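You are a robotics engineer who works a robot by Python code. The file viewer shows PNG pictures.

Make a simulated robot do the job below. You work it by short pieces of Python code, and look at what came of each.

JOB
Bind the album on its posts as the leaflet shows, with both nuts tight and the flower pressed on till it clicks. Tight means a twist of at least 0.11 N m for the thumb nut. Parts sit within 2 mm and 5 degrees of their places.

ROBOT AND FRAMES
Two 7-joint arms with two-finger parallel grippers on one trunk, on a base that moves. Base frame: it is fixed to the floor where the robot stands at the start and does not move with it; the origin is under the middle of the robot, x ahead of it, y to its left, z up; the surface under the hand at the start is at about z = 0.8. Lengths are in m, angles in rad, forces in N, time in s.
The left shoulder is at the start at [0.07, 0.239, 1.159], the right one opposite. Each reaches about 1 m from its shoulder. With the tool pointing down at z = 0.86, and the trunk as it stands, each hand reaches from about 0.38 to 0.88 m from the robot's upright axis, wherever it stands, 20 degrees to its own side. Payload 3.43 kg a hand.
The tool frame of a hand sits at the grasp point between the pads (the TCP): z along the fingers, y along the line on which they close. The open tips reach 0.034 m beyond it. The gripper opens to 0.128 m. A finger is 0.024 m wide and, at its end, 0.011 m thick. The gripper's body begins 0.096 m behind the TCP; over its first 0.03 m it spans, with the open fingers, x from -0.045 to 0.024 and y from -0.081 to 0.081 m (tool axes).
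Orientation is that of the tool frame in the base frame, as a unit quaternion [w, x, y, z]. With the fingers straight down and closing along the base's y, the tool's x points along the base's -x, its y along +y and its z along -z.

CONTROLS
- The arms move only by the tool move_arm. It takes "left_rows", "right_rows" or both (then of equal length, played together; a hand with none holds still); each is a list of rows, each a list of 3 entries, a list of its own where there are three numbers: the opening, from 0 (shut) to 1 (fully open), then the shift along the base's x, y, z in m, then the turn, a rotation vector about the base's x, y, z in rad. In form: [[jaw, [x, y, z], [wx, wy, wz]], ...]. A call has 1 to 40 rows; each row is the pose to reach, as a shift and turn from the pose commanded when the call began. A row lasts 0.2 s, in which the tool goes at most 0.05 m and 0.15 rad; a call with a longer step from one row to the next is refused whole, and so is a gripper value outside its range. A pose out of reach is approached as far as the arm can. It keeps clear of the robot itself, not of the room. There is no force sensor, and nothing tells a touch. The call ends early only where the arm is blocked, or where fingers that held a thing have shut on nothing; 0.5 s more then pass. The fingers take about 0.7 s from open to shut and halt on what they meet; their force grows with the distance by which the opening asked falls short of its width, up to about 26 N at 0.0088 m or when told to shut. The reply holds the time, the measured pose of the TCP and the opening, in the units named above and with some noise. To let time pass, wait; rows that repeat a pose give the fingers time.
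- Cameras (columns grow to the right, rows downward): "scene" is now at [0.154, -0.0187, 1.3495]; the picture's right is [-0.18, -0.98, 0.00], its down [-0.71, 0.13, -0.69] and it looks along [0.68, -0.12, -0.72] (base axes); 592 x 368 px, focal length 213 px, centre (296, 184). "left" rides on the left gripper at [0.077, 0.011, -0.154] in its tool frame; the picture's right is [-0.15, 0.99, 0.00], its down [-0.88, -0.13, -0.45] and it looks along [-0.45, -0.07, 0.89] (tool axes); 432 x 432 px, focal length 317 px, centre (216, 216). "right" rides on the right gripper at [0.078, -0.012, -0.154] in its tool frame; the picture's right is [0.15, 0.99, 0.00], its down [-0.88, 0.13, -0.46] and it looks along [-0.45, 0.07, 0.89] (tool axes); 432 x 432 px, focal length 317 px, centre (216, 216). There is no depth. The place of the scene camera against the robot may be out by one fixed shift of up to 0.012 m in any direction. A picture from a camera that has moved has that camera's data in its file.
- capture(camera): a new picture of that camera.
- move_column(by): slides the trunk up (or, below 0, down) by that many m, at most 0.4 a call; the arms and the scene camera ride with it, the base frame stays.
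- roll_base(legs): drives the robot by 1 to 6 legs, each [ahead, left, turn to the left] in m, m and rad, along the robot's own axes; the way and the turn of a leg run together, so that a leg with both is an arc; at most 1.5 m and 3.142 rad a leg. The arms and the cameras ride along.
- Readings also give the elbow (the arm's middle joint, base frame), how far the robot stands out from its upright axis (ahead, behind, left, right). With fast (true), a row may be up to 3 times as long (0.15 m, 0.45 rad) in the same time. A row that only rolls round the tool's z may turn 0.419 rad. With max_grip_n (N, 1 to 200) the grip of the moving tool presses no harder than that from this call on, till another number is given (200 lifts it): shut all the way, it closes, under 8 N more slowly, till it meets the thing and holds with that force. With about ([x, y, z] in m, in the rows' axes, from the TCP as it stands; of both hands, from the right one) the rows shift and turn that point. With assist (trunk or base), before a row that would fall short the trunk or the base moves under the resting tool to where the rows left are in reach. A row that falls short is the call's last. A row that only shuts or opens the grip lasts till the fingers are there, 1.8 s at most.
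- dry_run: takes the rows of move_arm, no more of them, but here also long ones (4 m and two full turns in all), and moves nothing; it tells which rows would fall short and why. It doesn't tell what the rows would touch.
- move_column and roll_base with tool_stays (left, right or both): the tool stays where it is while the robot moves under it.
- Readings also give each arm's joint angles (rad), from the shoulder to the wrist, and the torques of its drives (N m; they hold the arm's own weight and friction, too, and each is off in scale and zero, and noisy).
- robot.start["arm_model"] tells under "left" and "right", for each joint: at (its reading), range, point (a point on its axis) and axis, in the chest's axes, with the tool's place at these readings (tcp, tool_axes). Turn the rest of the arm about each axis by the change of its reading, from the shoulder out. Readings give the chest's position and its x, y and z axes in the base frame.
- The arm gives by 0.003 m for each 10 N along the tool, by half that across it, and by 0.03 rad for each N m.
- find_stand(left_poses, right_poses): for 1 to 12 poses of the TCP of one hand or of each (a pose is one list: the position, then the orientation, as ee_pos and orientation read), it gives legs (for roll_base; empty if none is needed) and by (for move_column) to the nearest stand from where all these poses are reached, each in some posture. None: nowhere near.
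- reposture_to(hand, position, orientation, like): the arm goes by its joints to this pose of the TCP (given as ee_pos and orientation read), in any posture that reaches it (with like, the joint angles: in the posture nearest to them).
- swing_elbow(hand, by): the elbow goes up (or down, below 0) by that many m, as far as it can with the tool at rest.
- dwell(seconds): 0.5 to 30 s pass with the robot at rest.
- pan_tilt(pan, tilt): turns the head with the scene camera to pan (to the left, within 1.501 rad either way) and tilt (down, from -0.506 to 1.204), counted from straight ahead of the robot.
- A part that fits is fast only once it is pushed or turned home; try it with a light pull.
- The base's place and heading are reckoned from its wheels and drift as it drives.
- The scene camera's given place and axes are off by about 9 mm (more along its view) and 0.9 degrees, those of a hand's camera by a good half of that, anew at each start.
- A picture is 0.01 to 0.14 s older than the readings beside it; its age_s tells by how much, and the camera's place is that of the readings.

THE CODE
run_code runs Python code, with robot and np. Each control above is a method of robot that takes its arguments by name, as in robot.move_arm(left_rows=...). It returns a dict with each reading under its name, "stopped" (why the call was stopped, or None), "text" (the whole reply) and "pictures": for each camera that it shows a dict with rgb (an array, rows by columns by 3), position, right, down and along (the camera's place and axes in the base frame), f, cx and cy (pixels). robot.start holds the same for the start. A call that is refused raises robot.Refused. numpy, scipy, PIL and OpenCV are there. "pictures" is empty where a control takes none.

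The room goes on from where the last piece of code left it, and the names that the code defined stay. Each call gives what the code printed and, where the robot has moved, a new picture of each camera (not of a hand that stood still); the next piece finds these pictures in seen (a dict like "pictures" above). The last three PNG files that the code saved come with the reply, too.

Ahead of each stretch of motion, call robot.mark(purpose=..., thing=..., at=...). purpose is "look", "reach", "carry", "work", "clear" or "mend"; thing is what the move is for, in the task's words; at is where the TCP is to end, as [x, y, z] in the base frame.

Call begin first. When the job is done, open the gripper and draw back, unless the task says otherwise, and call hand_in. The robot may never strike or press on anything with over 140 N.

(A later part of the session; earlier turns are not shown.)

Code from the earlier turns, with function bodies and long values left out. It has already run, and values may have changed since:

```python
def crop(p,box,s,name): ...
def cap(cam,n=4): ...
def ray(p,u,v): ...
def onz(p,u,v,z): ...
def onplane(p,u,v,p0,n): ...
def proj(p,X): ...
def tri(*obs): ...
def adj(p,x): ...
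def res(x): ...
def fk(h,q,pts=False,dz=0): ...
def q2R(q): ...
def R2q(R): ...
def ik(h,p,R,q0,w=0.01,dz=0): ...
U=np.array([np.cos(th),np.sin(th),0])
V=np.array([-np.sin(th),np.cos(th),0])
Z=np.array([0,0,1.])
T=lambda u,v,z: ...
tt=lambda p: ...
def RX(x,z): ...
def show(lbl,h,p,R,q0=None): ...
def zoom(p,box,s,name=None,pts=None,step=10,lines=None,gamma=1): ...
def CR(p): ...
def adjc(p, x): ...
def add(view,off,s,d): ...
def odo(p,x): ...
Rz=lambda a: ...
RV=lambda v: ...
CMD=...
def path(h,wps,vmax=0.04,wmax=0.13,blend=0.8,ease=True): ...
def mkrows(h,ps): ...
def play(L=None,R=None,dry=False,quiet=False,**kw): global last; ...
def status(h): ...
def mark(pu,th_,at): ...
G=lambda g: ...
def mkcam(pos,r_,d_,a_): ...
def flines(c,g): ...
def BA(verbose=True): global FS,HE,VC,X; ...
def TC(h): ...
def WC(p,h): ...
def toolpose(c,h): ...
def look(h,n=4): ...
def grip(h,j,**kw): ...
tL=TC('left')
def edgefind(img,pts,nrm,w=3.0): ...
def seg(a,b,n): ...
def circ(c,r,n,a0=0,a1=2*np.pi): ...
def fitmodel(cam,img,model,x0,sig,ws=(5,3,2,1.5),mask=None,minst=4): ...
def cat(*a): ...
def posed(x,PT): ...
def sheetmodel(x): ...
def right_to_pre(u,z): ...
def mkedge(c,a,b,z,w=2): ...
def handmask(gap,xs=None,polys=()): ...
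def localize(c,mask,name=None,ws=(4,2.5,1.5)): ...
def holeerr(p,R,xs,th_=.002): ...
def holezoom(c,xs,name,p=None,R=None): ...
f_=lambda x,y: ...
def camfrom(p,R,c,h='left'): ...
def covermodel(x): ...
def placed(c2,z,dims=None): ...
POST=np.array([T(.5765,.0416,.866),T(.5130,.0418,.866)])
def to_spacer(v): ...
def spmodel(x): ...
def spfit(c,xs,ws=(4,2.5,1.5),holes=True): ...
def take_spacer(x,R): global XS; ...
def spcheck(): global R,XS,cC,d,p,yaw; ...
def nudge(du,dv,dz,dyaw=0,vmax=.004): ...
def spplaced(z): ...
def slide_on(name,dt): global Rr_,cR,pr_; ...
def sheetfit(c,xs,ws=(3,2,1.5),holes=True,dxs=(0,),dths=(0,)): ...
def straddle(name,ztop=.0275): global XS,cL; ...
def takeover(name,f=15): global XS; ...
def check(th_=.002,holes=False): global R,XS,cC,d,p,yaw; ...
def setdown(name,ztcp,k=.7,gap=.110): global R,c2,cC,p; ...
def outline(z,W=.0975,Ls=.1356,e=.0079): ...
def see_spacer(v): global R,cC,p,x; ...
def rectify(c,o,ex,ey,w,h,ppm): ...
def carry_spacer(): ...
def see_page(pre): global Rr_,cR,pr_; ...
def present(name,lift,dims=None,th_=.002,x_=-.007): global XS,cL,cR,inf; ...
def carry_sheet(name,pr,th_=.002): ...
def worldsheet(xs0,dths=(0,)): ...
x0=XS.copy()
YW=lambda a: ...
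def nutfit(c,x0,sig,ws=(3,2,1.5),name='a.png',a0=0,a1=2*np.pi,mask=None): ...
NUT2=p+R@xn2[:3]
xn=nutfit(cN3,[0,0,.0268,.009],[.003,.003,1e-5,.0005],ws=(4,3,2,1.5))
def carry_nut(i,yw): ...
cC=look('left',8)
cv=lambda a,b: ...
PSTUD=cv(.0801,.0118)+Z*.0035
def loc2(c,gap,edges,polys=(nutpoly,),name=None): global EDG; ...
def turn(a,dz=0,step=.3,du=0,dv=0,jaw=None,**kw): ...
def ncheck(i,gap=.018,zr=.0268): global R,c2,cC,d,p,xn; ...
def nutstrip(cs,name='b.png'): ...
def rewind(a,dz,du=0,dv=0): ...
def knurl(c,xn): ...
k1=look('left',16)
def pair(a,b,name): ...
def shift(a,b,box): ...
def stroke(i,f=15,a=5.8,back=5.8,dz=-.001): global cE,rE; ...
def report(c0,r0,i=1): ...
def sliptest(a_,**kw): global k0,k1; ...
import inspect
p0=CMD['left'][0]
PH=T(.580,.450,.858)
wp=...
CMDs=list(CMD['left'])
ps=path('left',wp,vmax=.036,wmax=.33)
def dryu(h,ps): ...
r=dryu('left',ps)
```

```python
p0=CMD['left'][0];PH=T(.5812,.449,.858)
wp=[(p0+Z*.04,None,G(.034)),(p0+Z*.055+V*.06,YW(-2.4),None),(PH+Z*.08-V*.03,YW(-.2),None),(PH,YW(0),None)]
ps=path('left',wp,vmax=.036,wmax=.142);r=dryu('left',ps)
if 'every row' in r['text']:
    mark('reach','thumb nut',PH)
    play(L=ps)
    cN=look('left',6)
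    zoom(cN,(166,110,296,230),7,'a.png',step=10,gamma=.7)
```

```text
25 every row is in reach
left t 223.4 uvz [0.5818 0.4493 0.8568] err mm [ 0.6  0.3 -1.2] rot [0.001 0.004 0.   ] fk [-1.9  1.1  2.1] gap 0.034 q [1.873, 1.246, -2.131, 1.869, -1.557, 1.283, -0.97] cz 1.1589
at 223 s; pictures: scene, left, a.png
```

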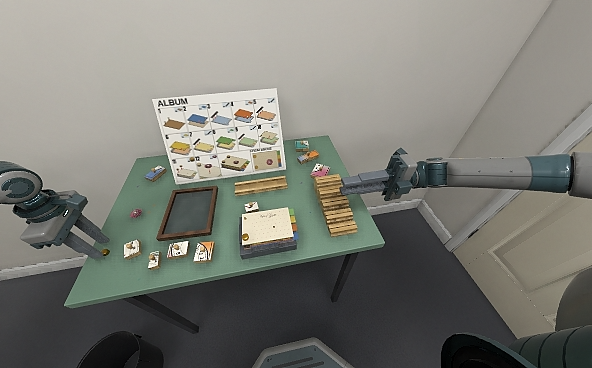

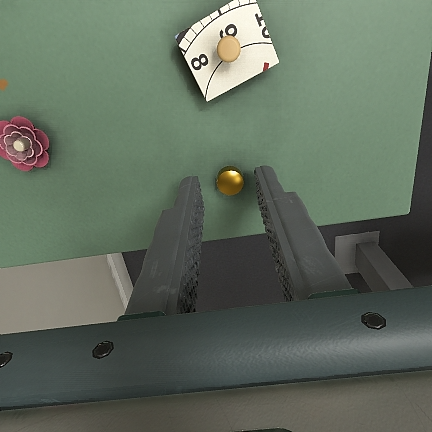

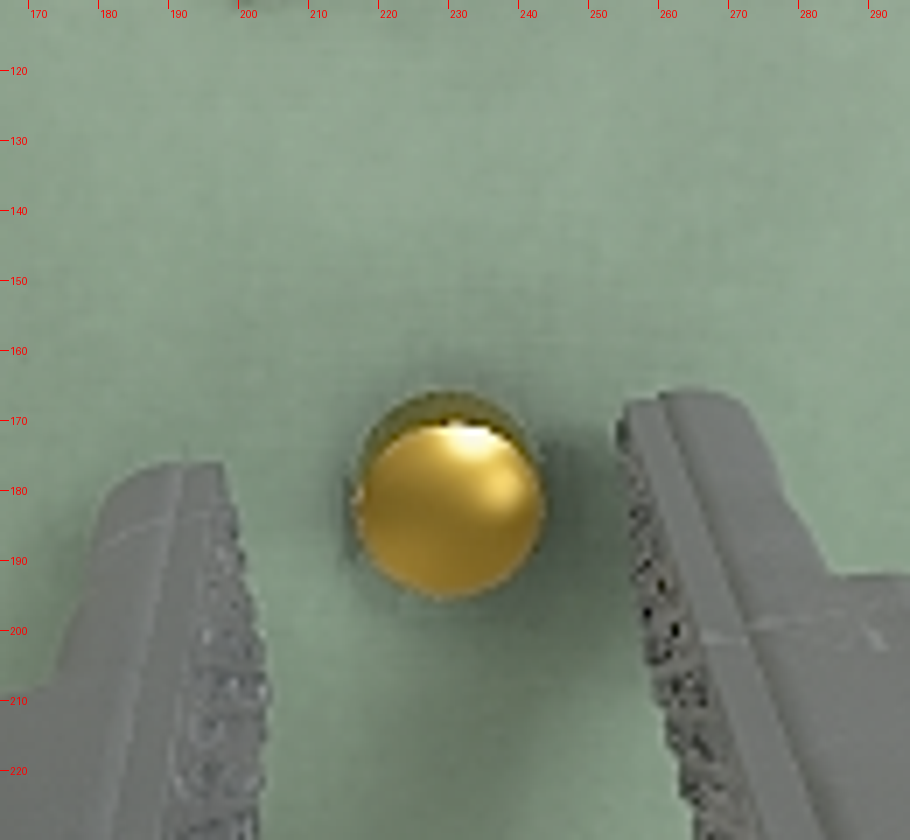

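```python
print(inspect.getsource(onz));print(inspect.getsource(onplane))
x0=onz(tL,(230.3,182.7),.050);print(x0)
xN=nutfit(cN,[x0[0],x0[1],.050,.009],[.003,.003,1e-5,.001])
xN2=nutfit(cN,[x0[0],x0[1],.050,.009],[.003,.003,.01,1e-5],name=None)
cN=look('left',16)
zoom(cN,(0,108,66,178),13,'b.png',step=5,gamma=.8)
print(tt(onz(cN,(20,146),.815)))
print(toolpose(cN,'left'), tt(toolpose(cN,'left')[0]))
```

```text
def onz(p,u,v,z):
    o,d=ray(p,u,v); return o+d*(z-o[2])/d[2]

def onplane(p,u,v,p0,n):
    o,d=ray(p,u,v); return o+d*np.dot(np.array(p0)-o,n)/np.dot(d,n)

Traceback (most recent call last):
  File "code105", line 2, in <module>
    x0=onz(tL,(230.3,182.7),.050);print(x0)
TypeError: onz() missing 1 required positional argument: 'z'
at 223 s; pictures: none, as the robot has not moved
```

```python
x0=onz(tL,230.3,182.7,.050);print(x0)
xN=nutfit(cN,[x0[0],x0[1],.050,.009],[.003,.003,1e-5,.001])
xN2=nutfit(cN,[x0[0],x0[1],.050,.009],[.003,.003,.01,1e-5],name=None)
cN=look('left',16);cF1=cN
zoom(cN,(0,108,66,178),13,'b.png',step=5,gamma=.8)
print(tt(onz(cN,20,146,.815)))
print(tt(toolpose(cN,'left')[0]))
```

```text
[-0.002   0.0015  0.05  ]
nut [-0.0024  0.0014  0.05    0.009 ] [0. 0. 0. 0.] 0.11 47
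nut [-0.0023  0.0014  0.0499  0.009 ] [0.0003 0.     0.0007 0.    ] 0.11 47
[0.7067 0.4045 0.815 ]
[0.582  0.4502 0.8579]
at 223 s; pictures: a.png, b.png
```

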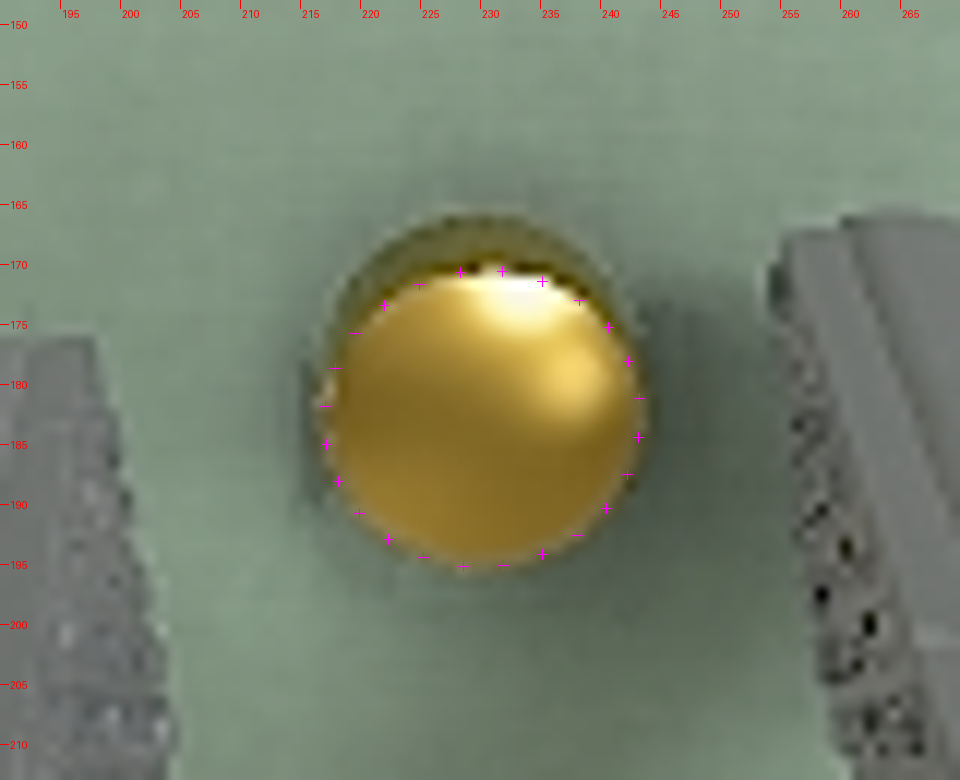

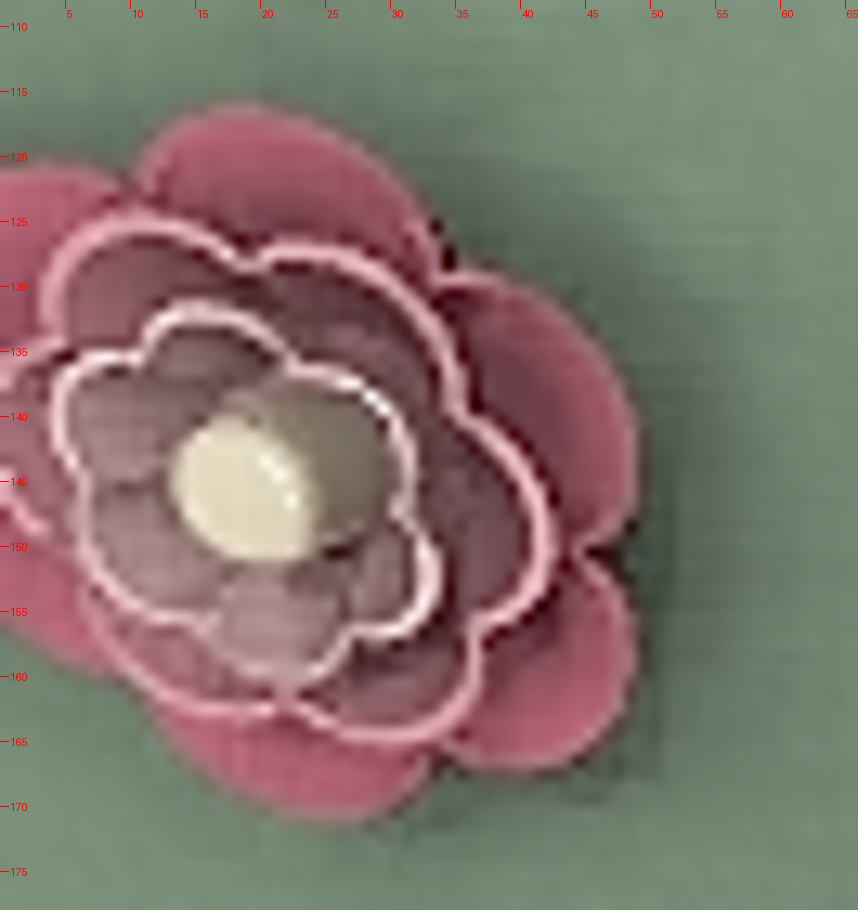

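```python
p0,R0_,_=CMD['left'];dxy=R0_@np.array([xN[0],xN[1],0]);PG=p0+dxy-Z*.0225
mark('reach','thumb nut',PG)
play(L=path('left',[(p0+dxy-Z*.008,None,G(.030)),(PG,None,G(.028))],vmax=.012))
c=look('left',6);xg=nutfit(c,[0,0,.0275,.009],[.003,.003,.003,1e-5],name='b.png');cF2=look('left',12)
if np.hypot(*xg[:2])<.0012:
    grip('left',0.0,max_grip_n=15)
    c=look('left',6);xg=nutfit(c,[0,0,.0275,.009],[.003,.003,1e-5,1e-5])
```

```text
left t 224.6 uvz [0.58   0.4525 0.8352] err mm [ 0.1  1.1 -0.3] rot [-0.001  0.006  0.002] fk [-1.5  1.4  3.6] gap 0.0291 q [1.829, 1.243, -2.136, 1.857, -1.58, 1.241, -0.974] cz 1.1589
nut [ 0.0007 -0.      0.0277  0.009 ] [0.0003 0.     0.0006 0.    ] 0.13 46
left t 225.4 uvz [0.5801 0.4522 0.8351] err mm [ 0.3  0.8 -0.4] rot [-0.002  0.004  0.   ] fk [-2.8  0.8  2.8] gap 0.0174 q [1.827, 1.246, -2.135, 1.861, -1.581, 1.239, -0.972] cz 1.1589
nut [ 0.0006 -0.      0.0275  0.009 ] [0. 0. 0. 0.] 0.19 45
at 225 s; pictures: scene, left, b.png, a.png
```

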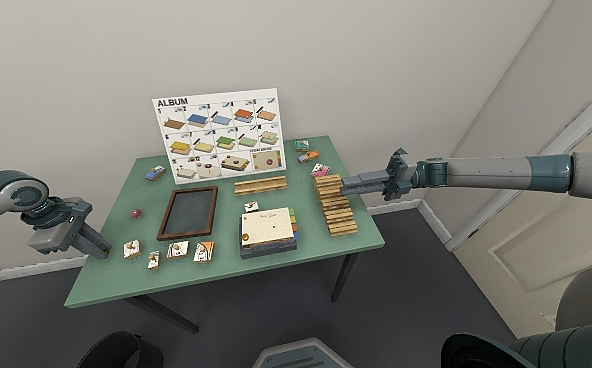

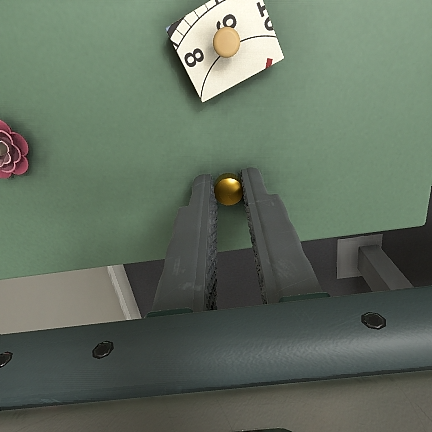

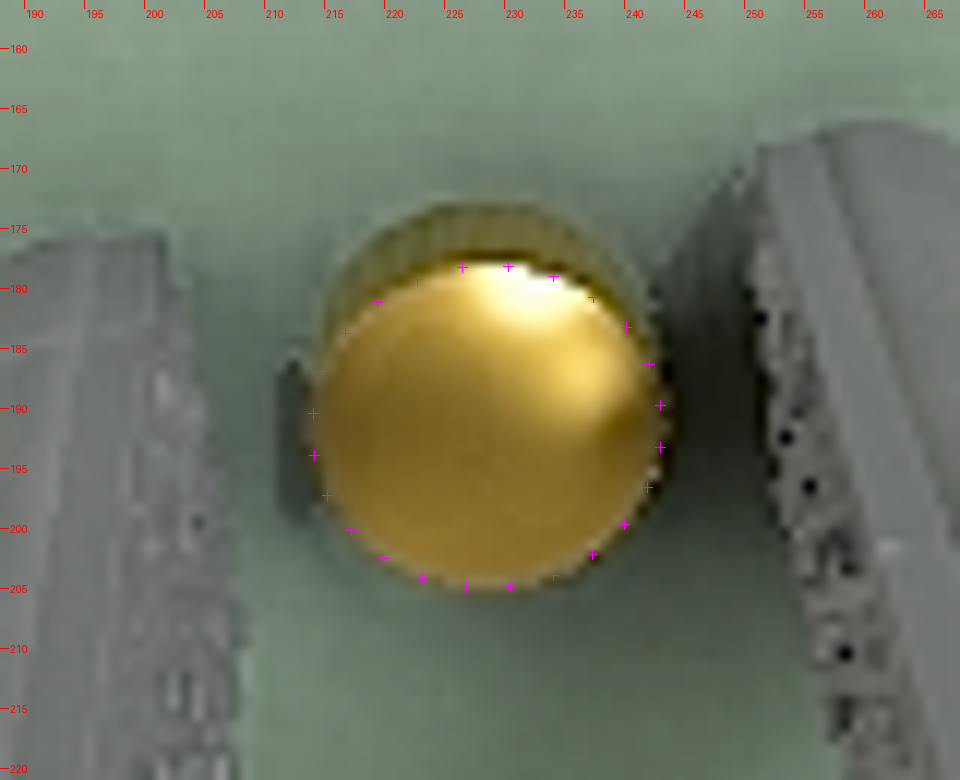

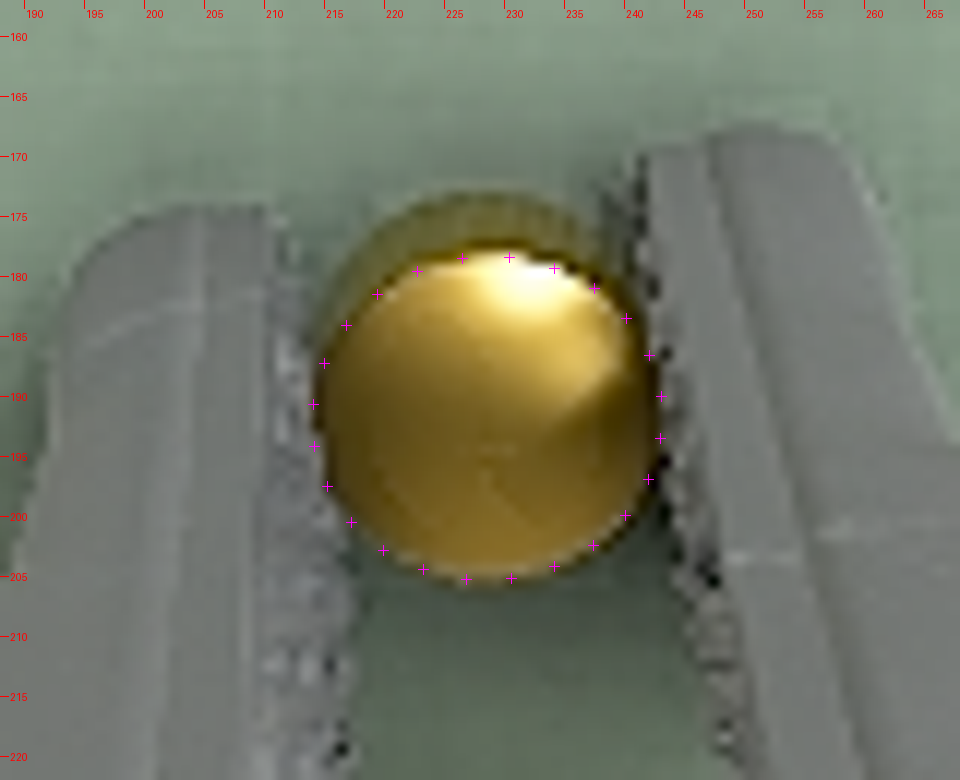

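```python
p0=CMD['left'][0];PB=POST[0]+T(.0012,-.0018,.036+.003)
wp=[(p0+Z*.045,None,None),(p0+Z*.085-V*.05,YW(.45),None),(PB+Z*.02+V*.01,YW(2.85),None),(PB,YW(2.9),None)]
ps=path('left',wp,vmax=.032,wmax=.142);r=dryu('left',ps)
if 'every row' in r['text']:
    mark('carry','thumb nut',PB);play(L=ps)
    ncheck(0,zr=.0275);rE=look('right',8)
    zoom(rE,(272,80,322,125),16).rotate(-90,expand=True).save('c.png')
```

```text
24 every row is in reach
left t 231.3 uvz [0.5764 0.0403 0.906 ] err mm [-1.3  0.5  1. ] rot [ 0.001 -0.001  0.001] fk [-5.1  2.5  4.1] gap 0.0171 q [1.894, 0.408, -2.025, 2.011, -1.426, 1.162, 2.841] cz 1.1593
loc [0.577  0.0408 0.909 ] d [1.9 0.  1.1 8.7 2.5 6.7] sd [0.13 0.11 0.1 ] 0.21 144
   d mm [-0.28  0.44 -8.97] z-cmd 3.96 rot [0.0094 0.0052 0.0077]
loc [0.5756 0.0397 0.9069] d [ 0.3 -0.9 -1.   1.5  1.   7.5] sd [0.14 0.11 0.27] 0.19 69
   d mm [ 1.    1.81 -6.88] z-cmd 1.87 rot [0.0027 0.0023 0.0085]
tq [22.85, -2.22, 6.94, 0.15, 0.09, 0.5, -0.17]
nut [0.0009 0.0001 0.0275 0.009 ] [0. 0. 0. 0.] 0.19 48
at 231 s; pictures: scene, left, a.png, c.png
```

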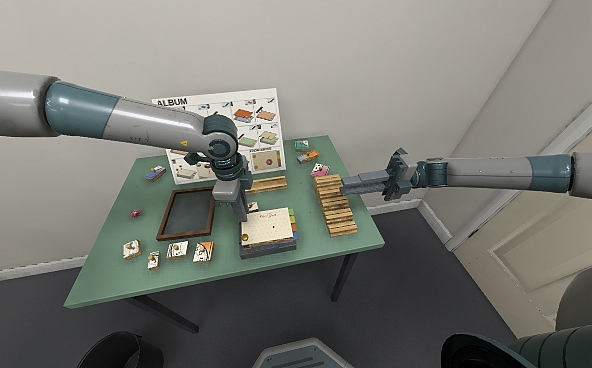

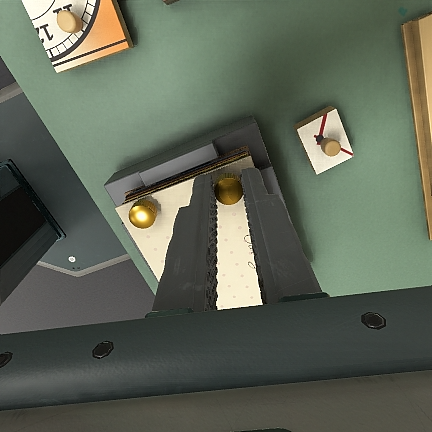

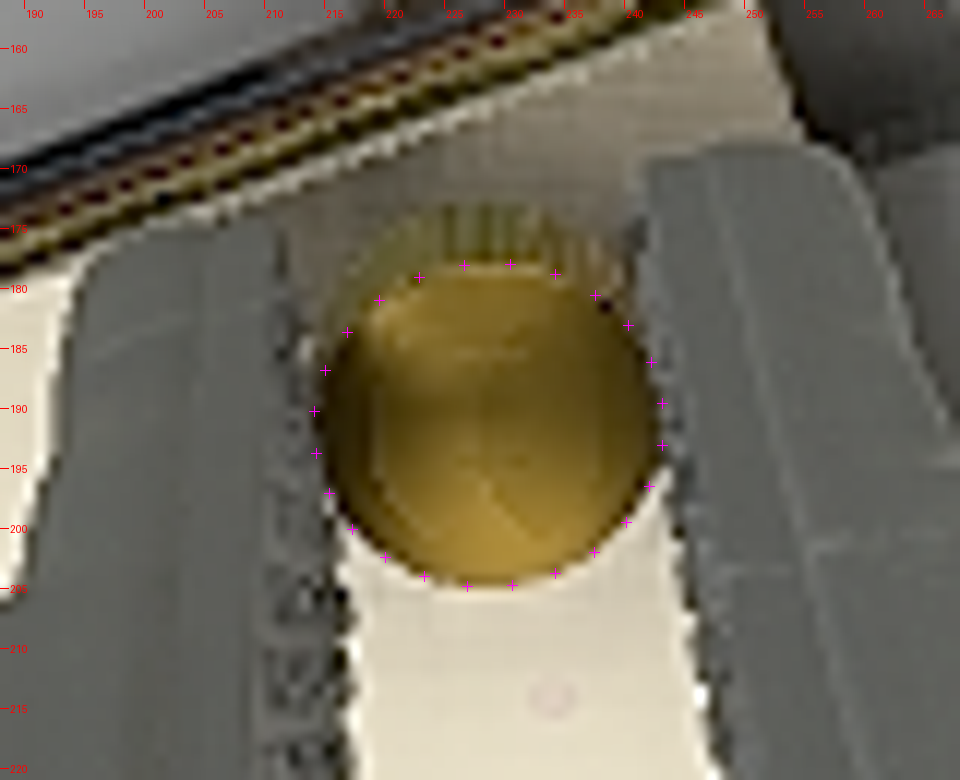

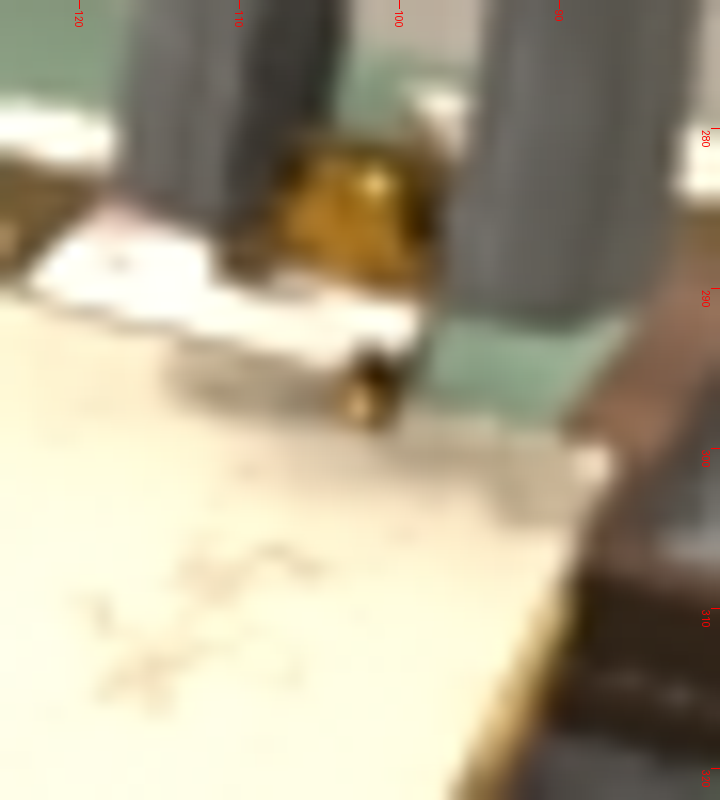

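```python
pair(zoom(k1,(310,175,345,210),20,step=5,gamma=.8),zoom(cC,(122,192,162,232),18,step=5),'a.png')
rE=look('right',24)
pc,Rc=toolpose(cC,'left');print(tt(pc))
zoom(rE,(268,85,312,160),14).rotate(-90,expand=True).save('b.png')
for n_,P_ in(('nut2 bottom',pc+Rc@[.0009,0,.0365]),('nut2 rim',pc+Rc@[.0009,0,.0275]),('post',POST[0]),('postbase',POST[0]-Z*.0063),('nut1 rim',POST[1]+Z*.0027),('nut1 bottom',POST[1]-Z*.0063),('stud',PSTUD)):print(n_,proj(rE,P_))
```

```text
[0.5751 0.0405 0.9078]
nut2 bottom [287.2699 100.9766]
nut2 rim [280.844   99.9575]
post [291.2673 100.6151]
postbase [295.7523 101.3225]
nut1 rim [278.3857 145.8948]
nut1 bottom [284.411  146.7793]
stud [298.8582 147.5767]
at 231 s; pictures: a.png, b.png
```

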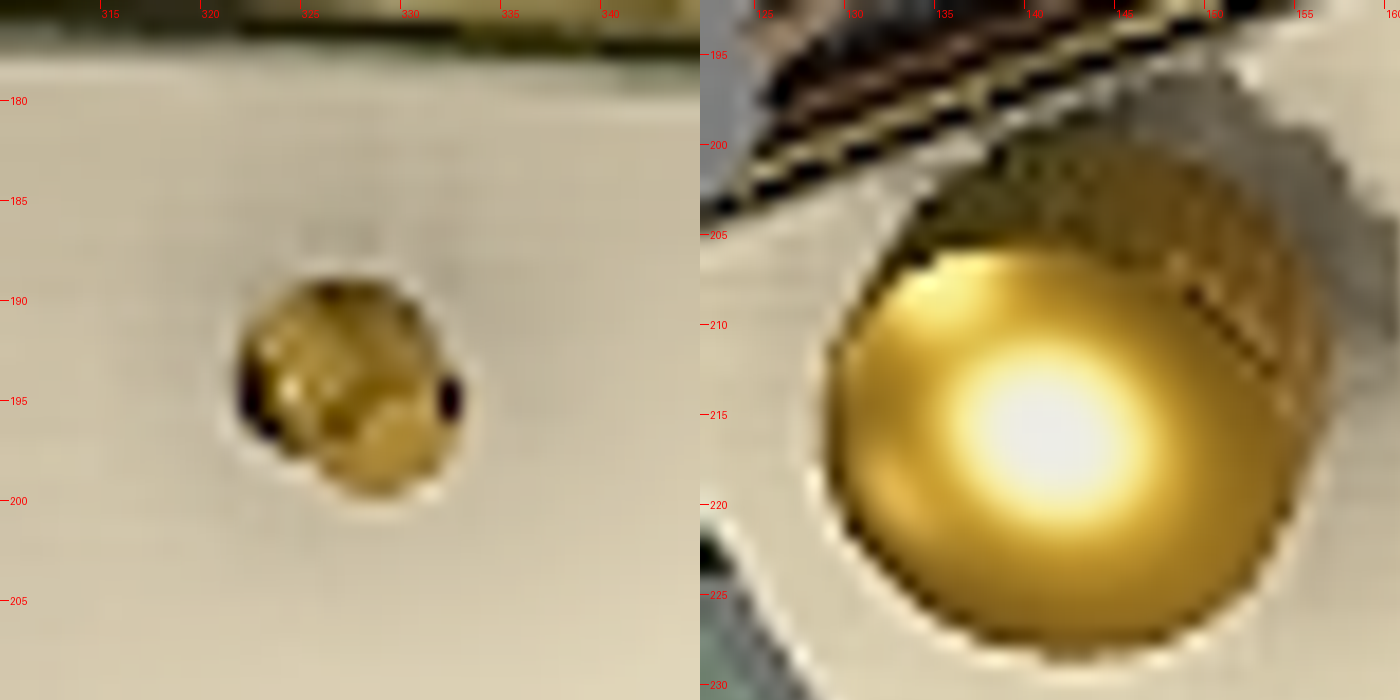

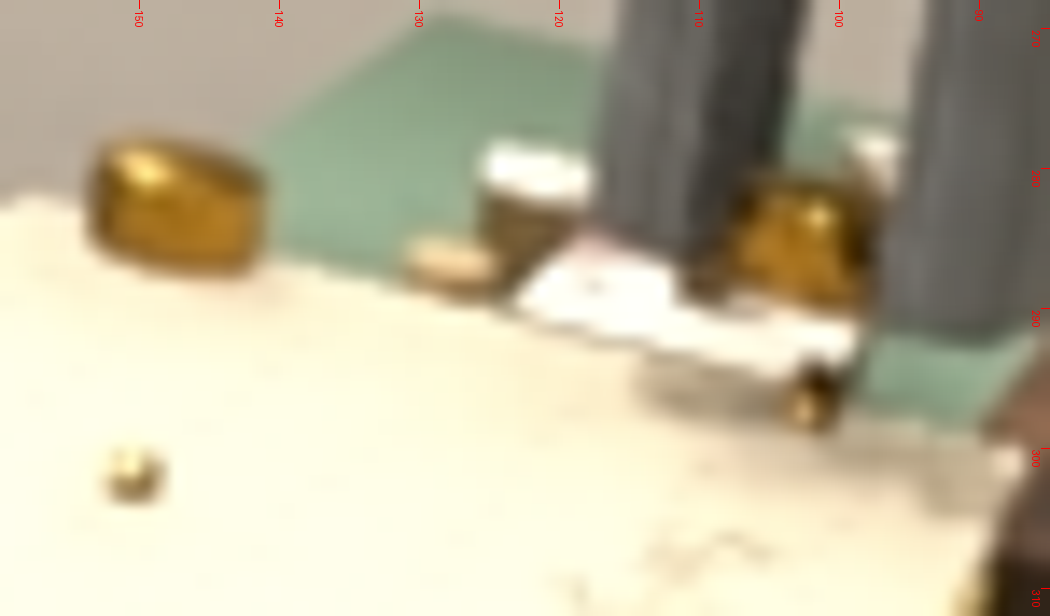

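```python
pk,Rk=toolpose(k1,'left');print(tt(pk),pc[2]-pk[2])
n1=nutfit(k1,[0,0,.0268,.009],[.003,.003,1e-5,1e-5],name=None)[:3]
for px,z in(((329.1,197.3),.0295),((326.8,193.6),.0358)):
    dv=Rk@(onz(tL,*px,z)-n1);print('nut1->post',tt(dv))
dv=Rk@(onz(tL,329.1,197.3,.0295)-n1)
for z in(.0385,.0395,.0405):
    x0=onz(tL,142,217,z);n1c=nutfit(cC,[x0[0],x0[1],z,.009],[.003,.003,1e-5,1e-5],name='a.png')[:3]
    print(z,'post - held nut',1e3*tt(Rc@n1c+dv-Rc@xn[:3]))
nutfit(cC,[x0[0],x0[1],z,.009],[.003,.003,.005,1e-5],name=None)
```

```text
[0.5138 0.0413 0.895 ] 0.012842749694428668
nut [ 0.0002 -0.      0.0268  0.009 ] [0. 0. 0. 0.] 0.18 47
nut1->post [ 0.0633 -0.0013 -0.0027]
nut1->post [ 0.0638 -0.0014 -0.009 ]
nut [-0.0131 -0.0614  0.0385  0.009 ] [0.0001 0.     0.     0.    ] 0.21 46
0.0385 post - held nut [  0.2957  -0.246  -13.6295]
nut [-0.0136 -0.0618  0.0395  0.009 ] [0. 0. 0. 0.] 0.2 46
0.0395 post - held nut [ -0.1832  -0.6368 -14.6295]
nut [-0.0141 -0.0621  0.0405  0.009 ] [0. 0. 0. 0.] 0.19 46
0.0405 post - held nut [ -0.6524  -1.0243 -15.6294]
nut [-0.0146 -0.0625  0.0415  0.009 ] [0.0004 0.0003 0.0007 0.    ] 0.14 47
at 231 s; pictures: a.png
```

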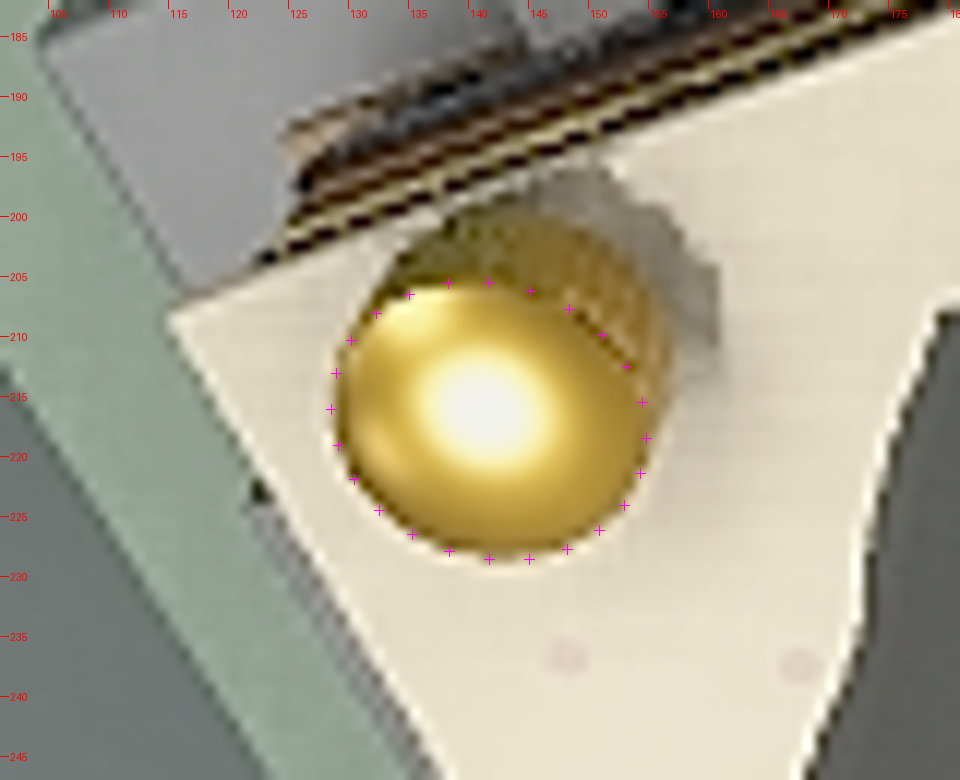

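```python
mark('carry','thumb nut',CMD['left'][0]+T(0,-.0007,-.0085))
nudge(0,-.0007,-.0085)
def nref(z0):
    pc,Rc=toolpose(cC,'left')
    q=Rc.T@(NUT1-pc);q[2]=.0268+pc[2]-pk[2]
    uv=proj(tL,q);print('nut1 px',uv,'z',q[2])
    n1c=nutfit(cC,[q[0],q[1],q[2],.009],[.003,.003,1e-5,1e-5],ws=(4,3,2,1.5),name='b.png')[:3]
    print('post - held nut',1e3*tt(Rc@n1c+dv-Rc@xn[:3]),' post - axis',1e3*tt(Rc@n1c+dv)[:2])
NUT1=pk+Rk@n1
ncheck(0,zr=.0275);nref(0);rE=look('right',12)
zoom(rE,(272,75,322,125),16).rotate(-90,expand=True).save('c.png')
```

```text
left t 232.4 uvz [0.577  0.0406 0.8964] err mm [-0.7  1.5 -0.1] rot [0.004 0.001 0.001] fk [-4.4  3.   4.1] gap 0.0171 q [1.88, 0.405, -2.032, 2.009, -1.445, 1.154, 2.85] cz 1.1593
loc [0.5759 0.0411 0.9004] d [-0.6  0.8  2.6  6.2 -0.6  4.8] sd [0.12 0.09 0.09] 0.3 163
   d mm [ 0.57  0.21 -0.4 ] z-cmd 3.9 rot [0.0084 0.0006 0.0093]
loc [0.5762 0.0395 0.8987] d [-0.6 -0.8  0.8  0.6 -0.8 -1. ] sd [0.13 0.1  0.27] 0.1 67
   d mm [0.23 2.02 1.32] z-cmd 2.18 rot [ 0.0028 -0.0007  0.0035]
tq [20.89, -2.79, 6.35, -0.07, -0.28, 0.13, -0.25]
nut [0.0009 0.     0.0275 0.009 ] [0. 0. 0. 0.] 0.12 47
nut1 px [139.1318 224.1778] z 0.029651410023974867
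nut [-0.0135 -0.062   0.0297  0.009 ] [0. 0. 0. 0.] 0.17 46
post - held nut [-0.382  -0.6671 -4.8516]  post - axis [-0.1324  0.251 ]
at 232 s; pictures: scene, left, a.png, b.png, c.png
```

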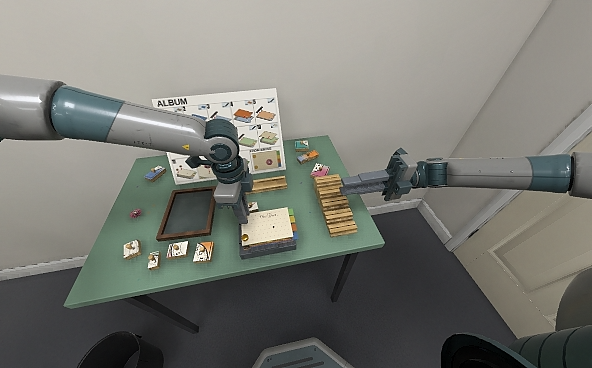

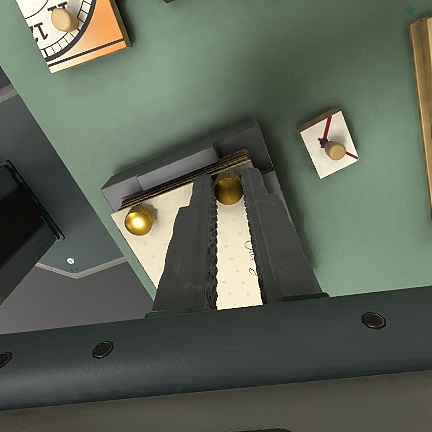

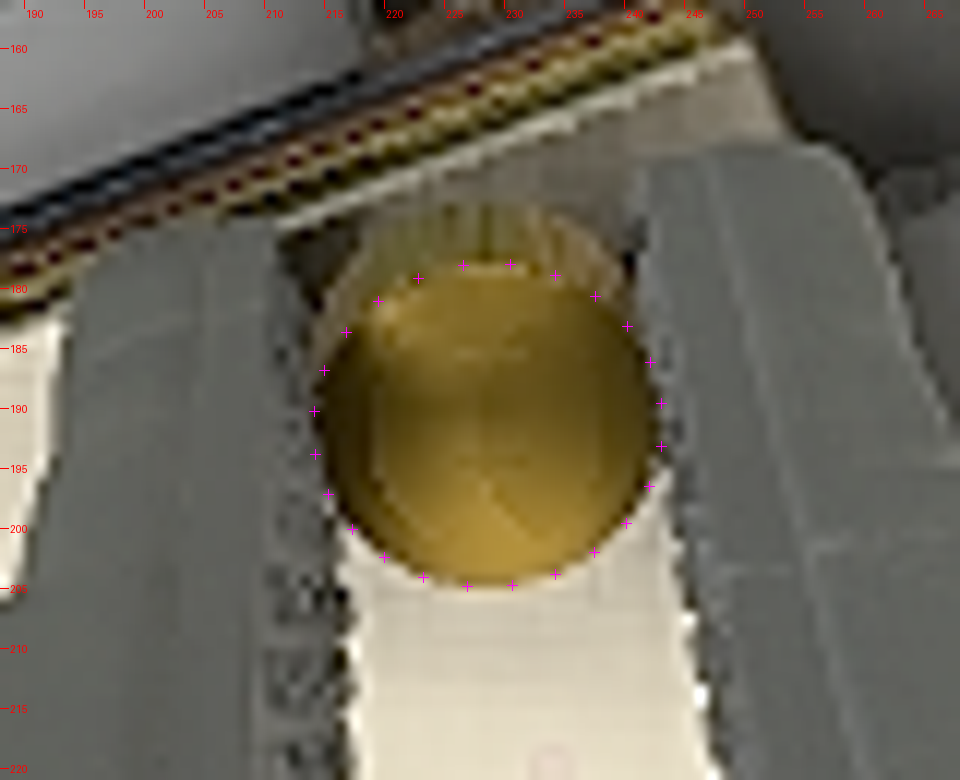

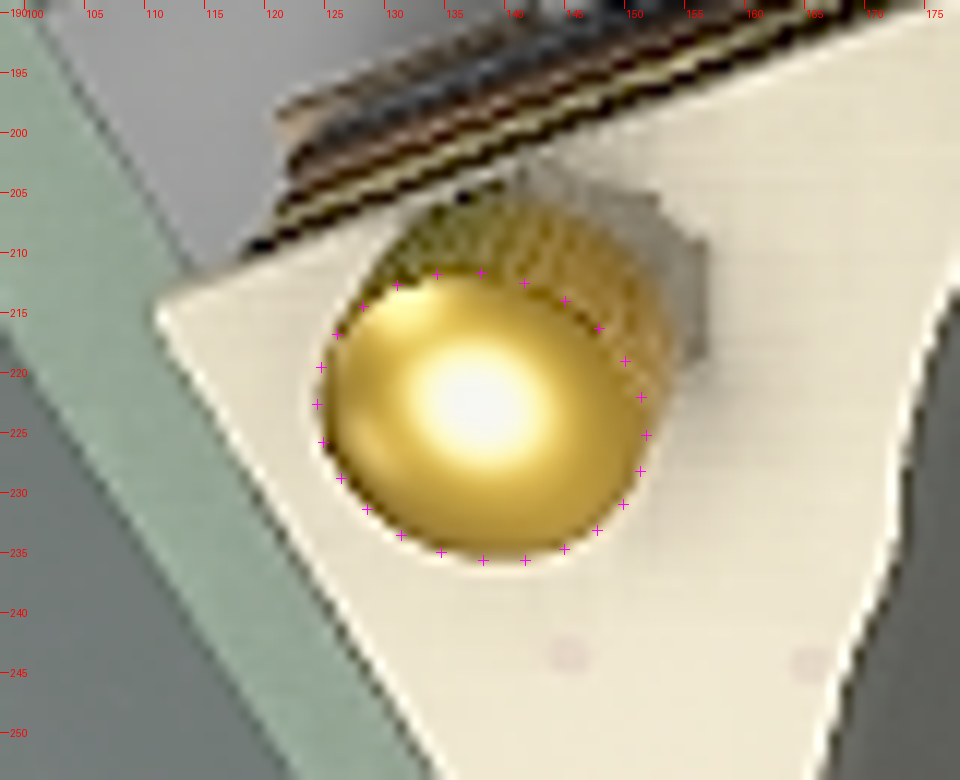

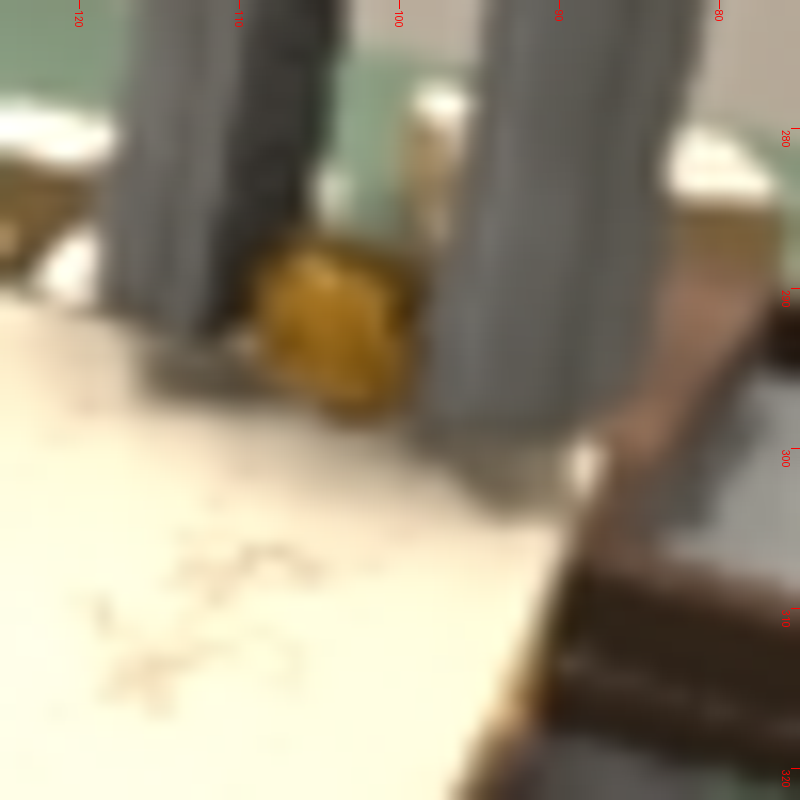

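```python
c0,r0=cC,rE
mark('work','thumb nut',CMD['left'][0]-Z*.0015)
turn(-5.75,-.0017,step=.3);ncheck(0,zr=.0275);nref(0);cE=cC;rE=look('right',8)
report(c0,r0,0)
```

```text
left t 237.2 uvz [0.5772 0.0397 0.8955] err mm [-0.5  0.6  0.7] rot [-0.003 -0.001  0.002] fk [-4.6  2.5  3.9] gap 0.0171 q [1.738, 0.456, -1.854, 2.011, -1.527, 1.314, -2.883] cz 1.1595
loc [0.5771 0.04   0.8982] d [-0.4  0.2  1.3  2.1 -0.8 -1.4] sd [0.1  0.08 0.09] 0.2 200
   d mm [-0.7   1.57  1.82] z-cmd 3.38 rot [-0.0001 -0.0017  0.0019]
loc [0.5773 0.0399 0.8981] d [-0.3 -0.   1.2  1.2 -0.9  5.2] sd [0.09 0.07 0.14] 0.2 140
   d mm [-0.9   1.78  1.86] z-cmd 3.34 rot [-0.001  -0.0021  0.0085]
tq [18.75, -2.34, 5.93, 1.34, 0.13, 0.53, -0.24]
nut [0.0006 0.     0.0275 0.009 ] [0. 0. 0. 0.] 0.18 46
nut1 px [125.2979 176.2469] z 0.028708228637951527
nut [ 0.0201 -0.0611  0.0287  0.009 ] [0. 0. 0. 0.] 0.19 45
post - held nut [-0.8168 -0.38   -3.9984]  post - axis [-0.9514  0.1552]
nut [0.086 0.654] stud [0.1994 0.026 ] other [ 0.2402 -0.4176] bg [0.3169 0.691 ]
at 237 s; pictures: scene, left, a.png, b.png, c.png
```

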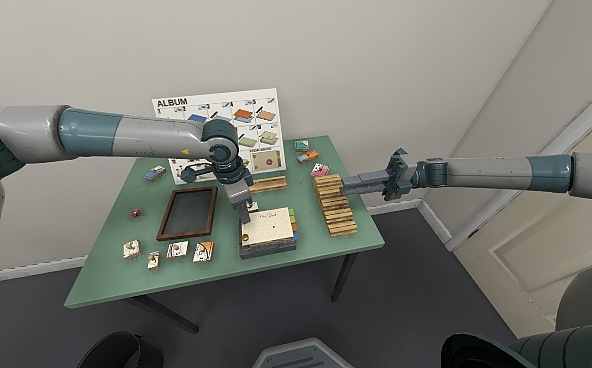

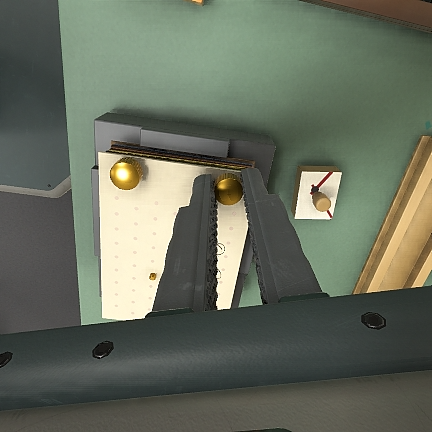

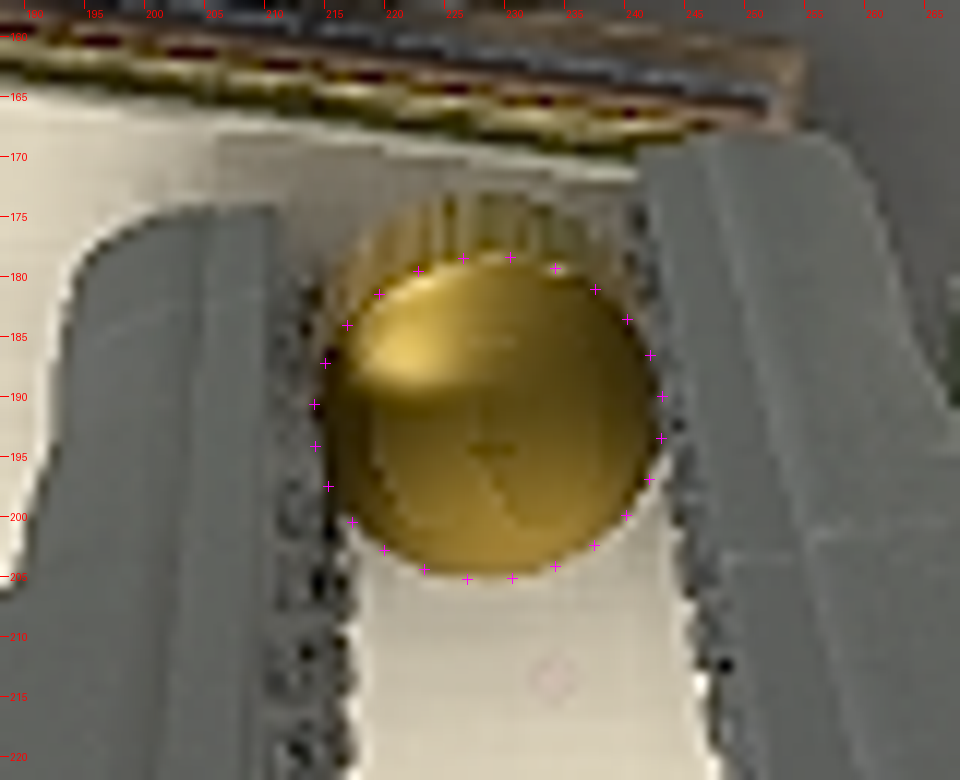

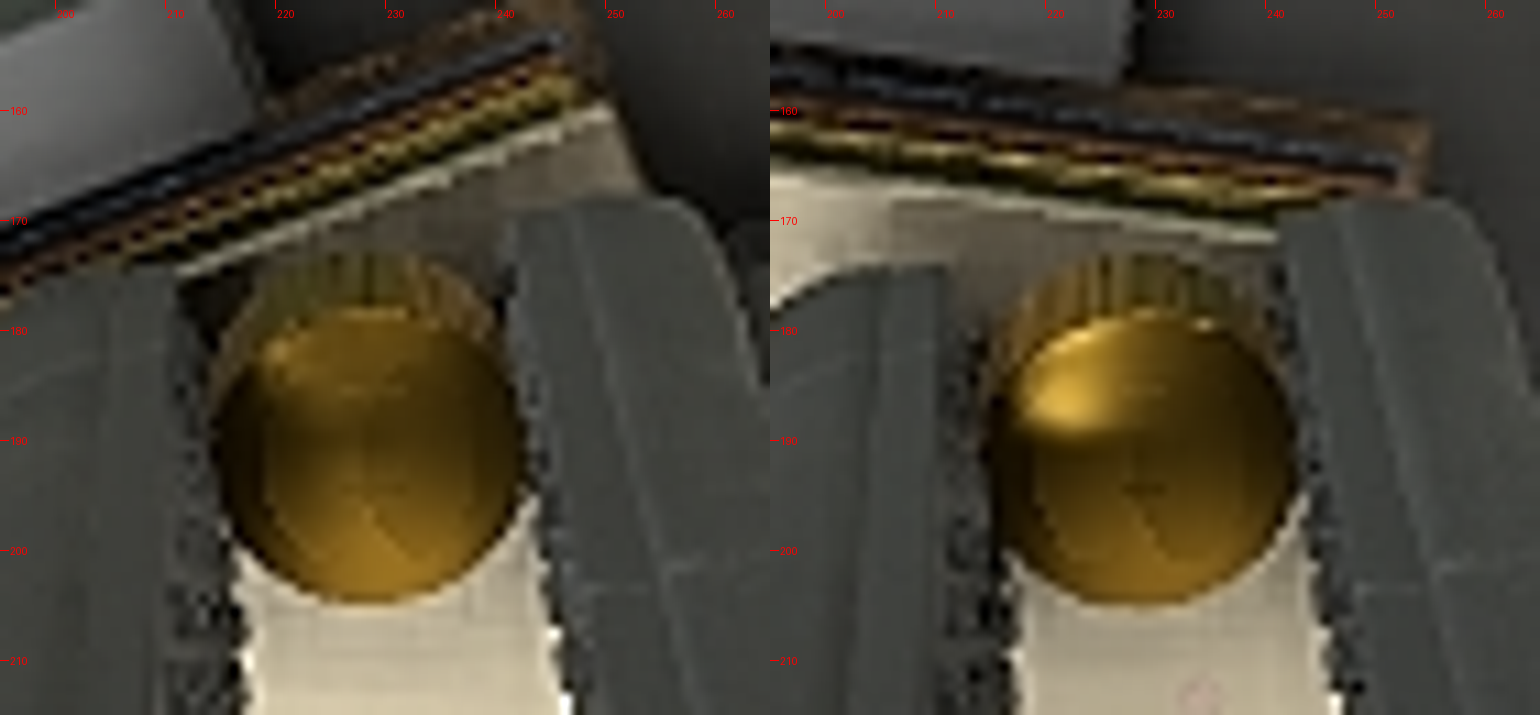

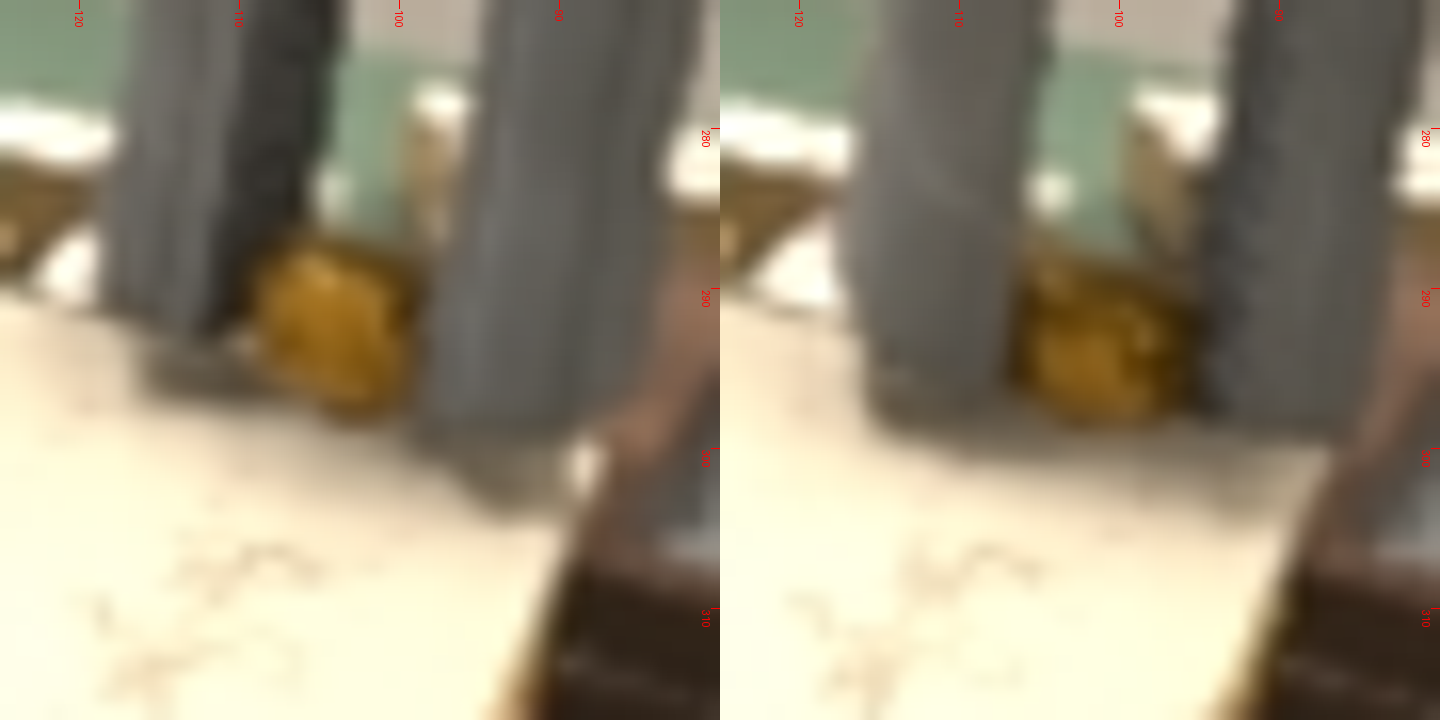

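```python
c0,r0=cE,rE
mark('work','thumb nut',CMD['left'][0]-Z*.0008)
rewind(5.75,.0002);cO=look('left',6);xo=nutfit(cO,[0,0,.0275,.009],[.003,.003,.002,1e-5],ws=(4,3,2,1.5),name=None)
if np.hypot(*xo[:2])<.002:
    grip('left',0.0,max_grip_n=15,quiet=True);c0=look('left',6);r0=look('right',8)
    turn(-5.75,-.001,step=.35);ncheck(0,zr=.0275);nref(0);cE=cC;rE=look('right',8)
    report(c0,r0,0)
```

```text
left t 241.6 uvz [0.5758 0.0388 0.8942] err mm [-1.9 -0.3 -0.8] rot [-0.001  0.004  0.001] fk [-4.7  2.9  2.3] gap 0.0271 q [1.869, 0.408, -2.028, 2.007, -1.45, 1.155, 2.845] cz 1.1594
nut [-0.0006 -0.      0.0265  0.009 ] [0.0003 0.     0.0006 0.    ] 0.11 47
left t 247.1 uvz [0.5782 0.0399 0.8947] err mm [0.5 0.8 0.7] rot [ 0.004 -0.005  0.003] fk [-3.9  2.6  4. ] gap 0.0173 q [1.735, 0.452, -1.852, 2.007, -1.529, 1.323, -2.882] cz 1.1581
loc [0.5775 0.0404 0.8964] d [-0.   0.4  1.1  4.8 -1.5 -2.2] sd [0.1  0.08 0.09] 0.26 187
   d mm [-1.12  0.92  3.63] z-cmd 2.37 rot [ 0.0085 -0.003   0.0027]
loc [0.5772 0.0399 0.8963] d [-0.4 -0.   1.1  2.5 -0.9 10.7] sd [0.09 0.06 0.14] 0.18 138
   d mm [-0.84  1.52  3.68] z-cmd 2.32 rot [ 0.0061 -0.0029  0.0156]
tq [21.96, -1.74, 7.9, 1.23, 0.07, 0.54, -0.25]
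nut [-0.0001  0.      0.0275  0.009 ] [0. 0. 0. 0.] 0.19 42
nut1 px [124.4812 177.3395] z 0.02706866008291886
nut [ 0.0203 -0.061   0.0271  0.009 ] [0. 0. 0. 0.] 0.13 48
post - held nut [-0.989   0.3684 -2.4204]  post - axis [-0.8743  0.3846]
nut [0.1722 0.5985] stud [-0.0167  0.0072] other [-0.0597 -0.2722] bg [0.2068 0.2032]
at 247 s; pictures: scene, a.png, b.png, c.png
```

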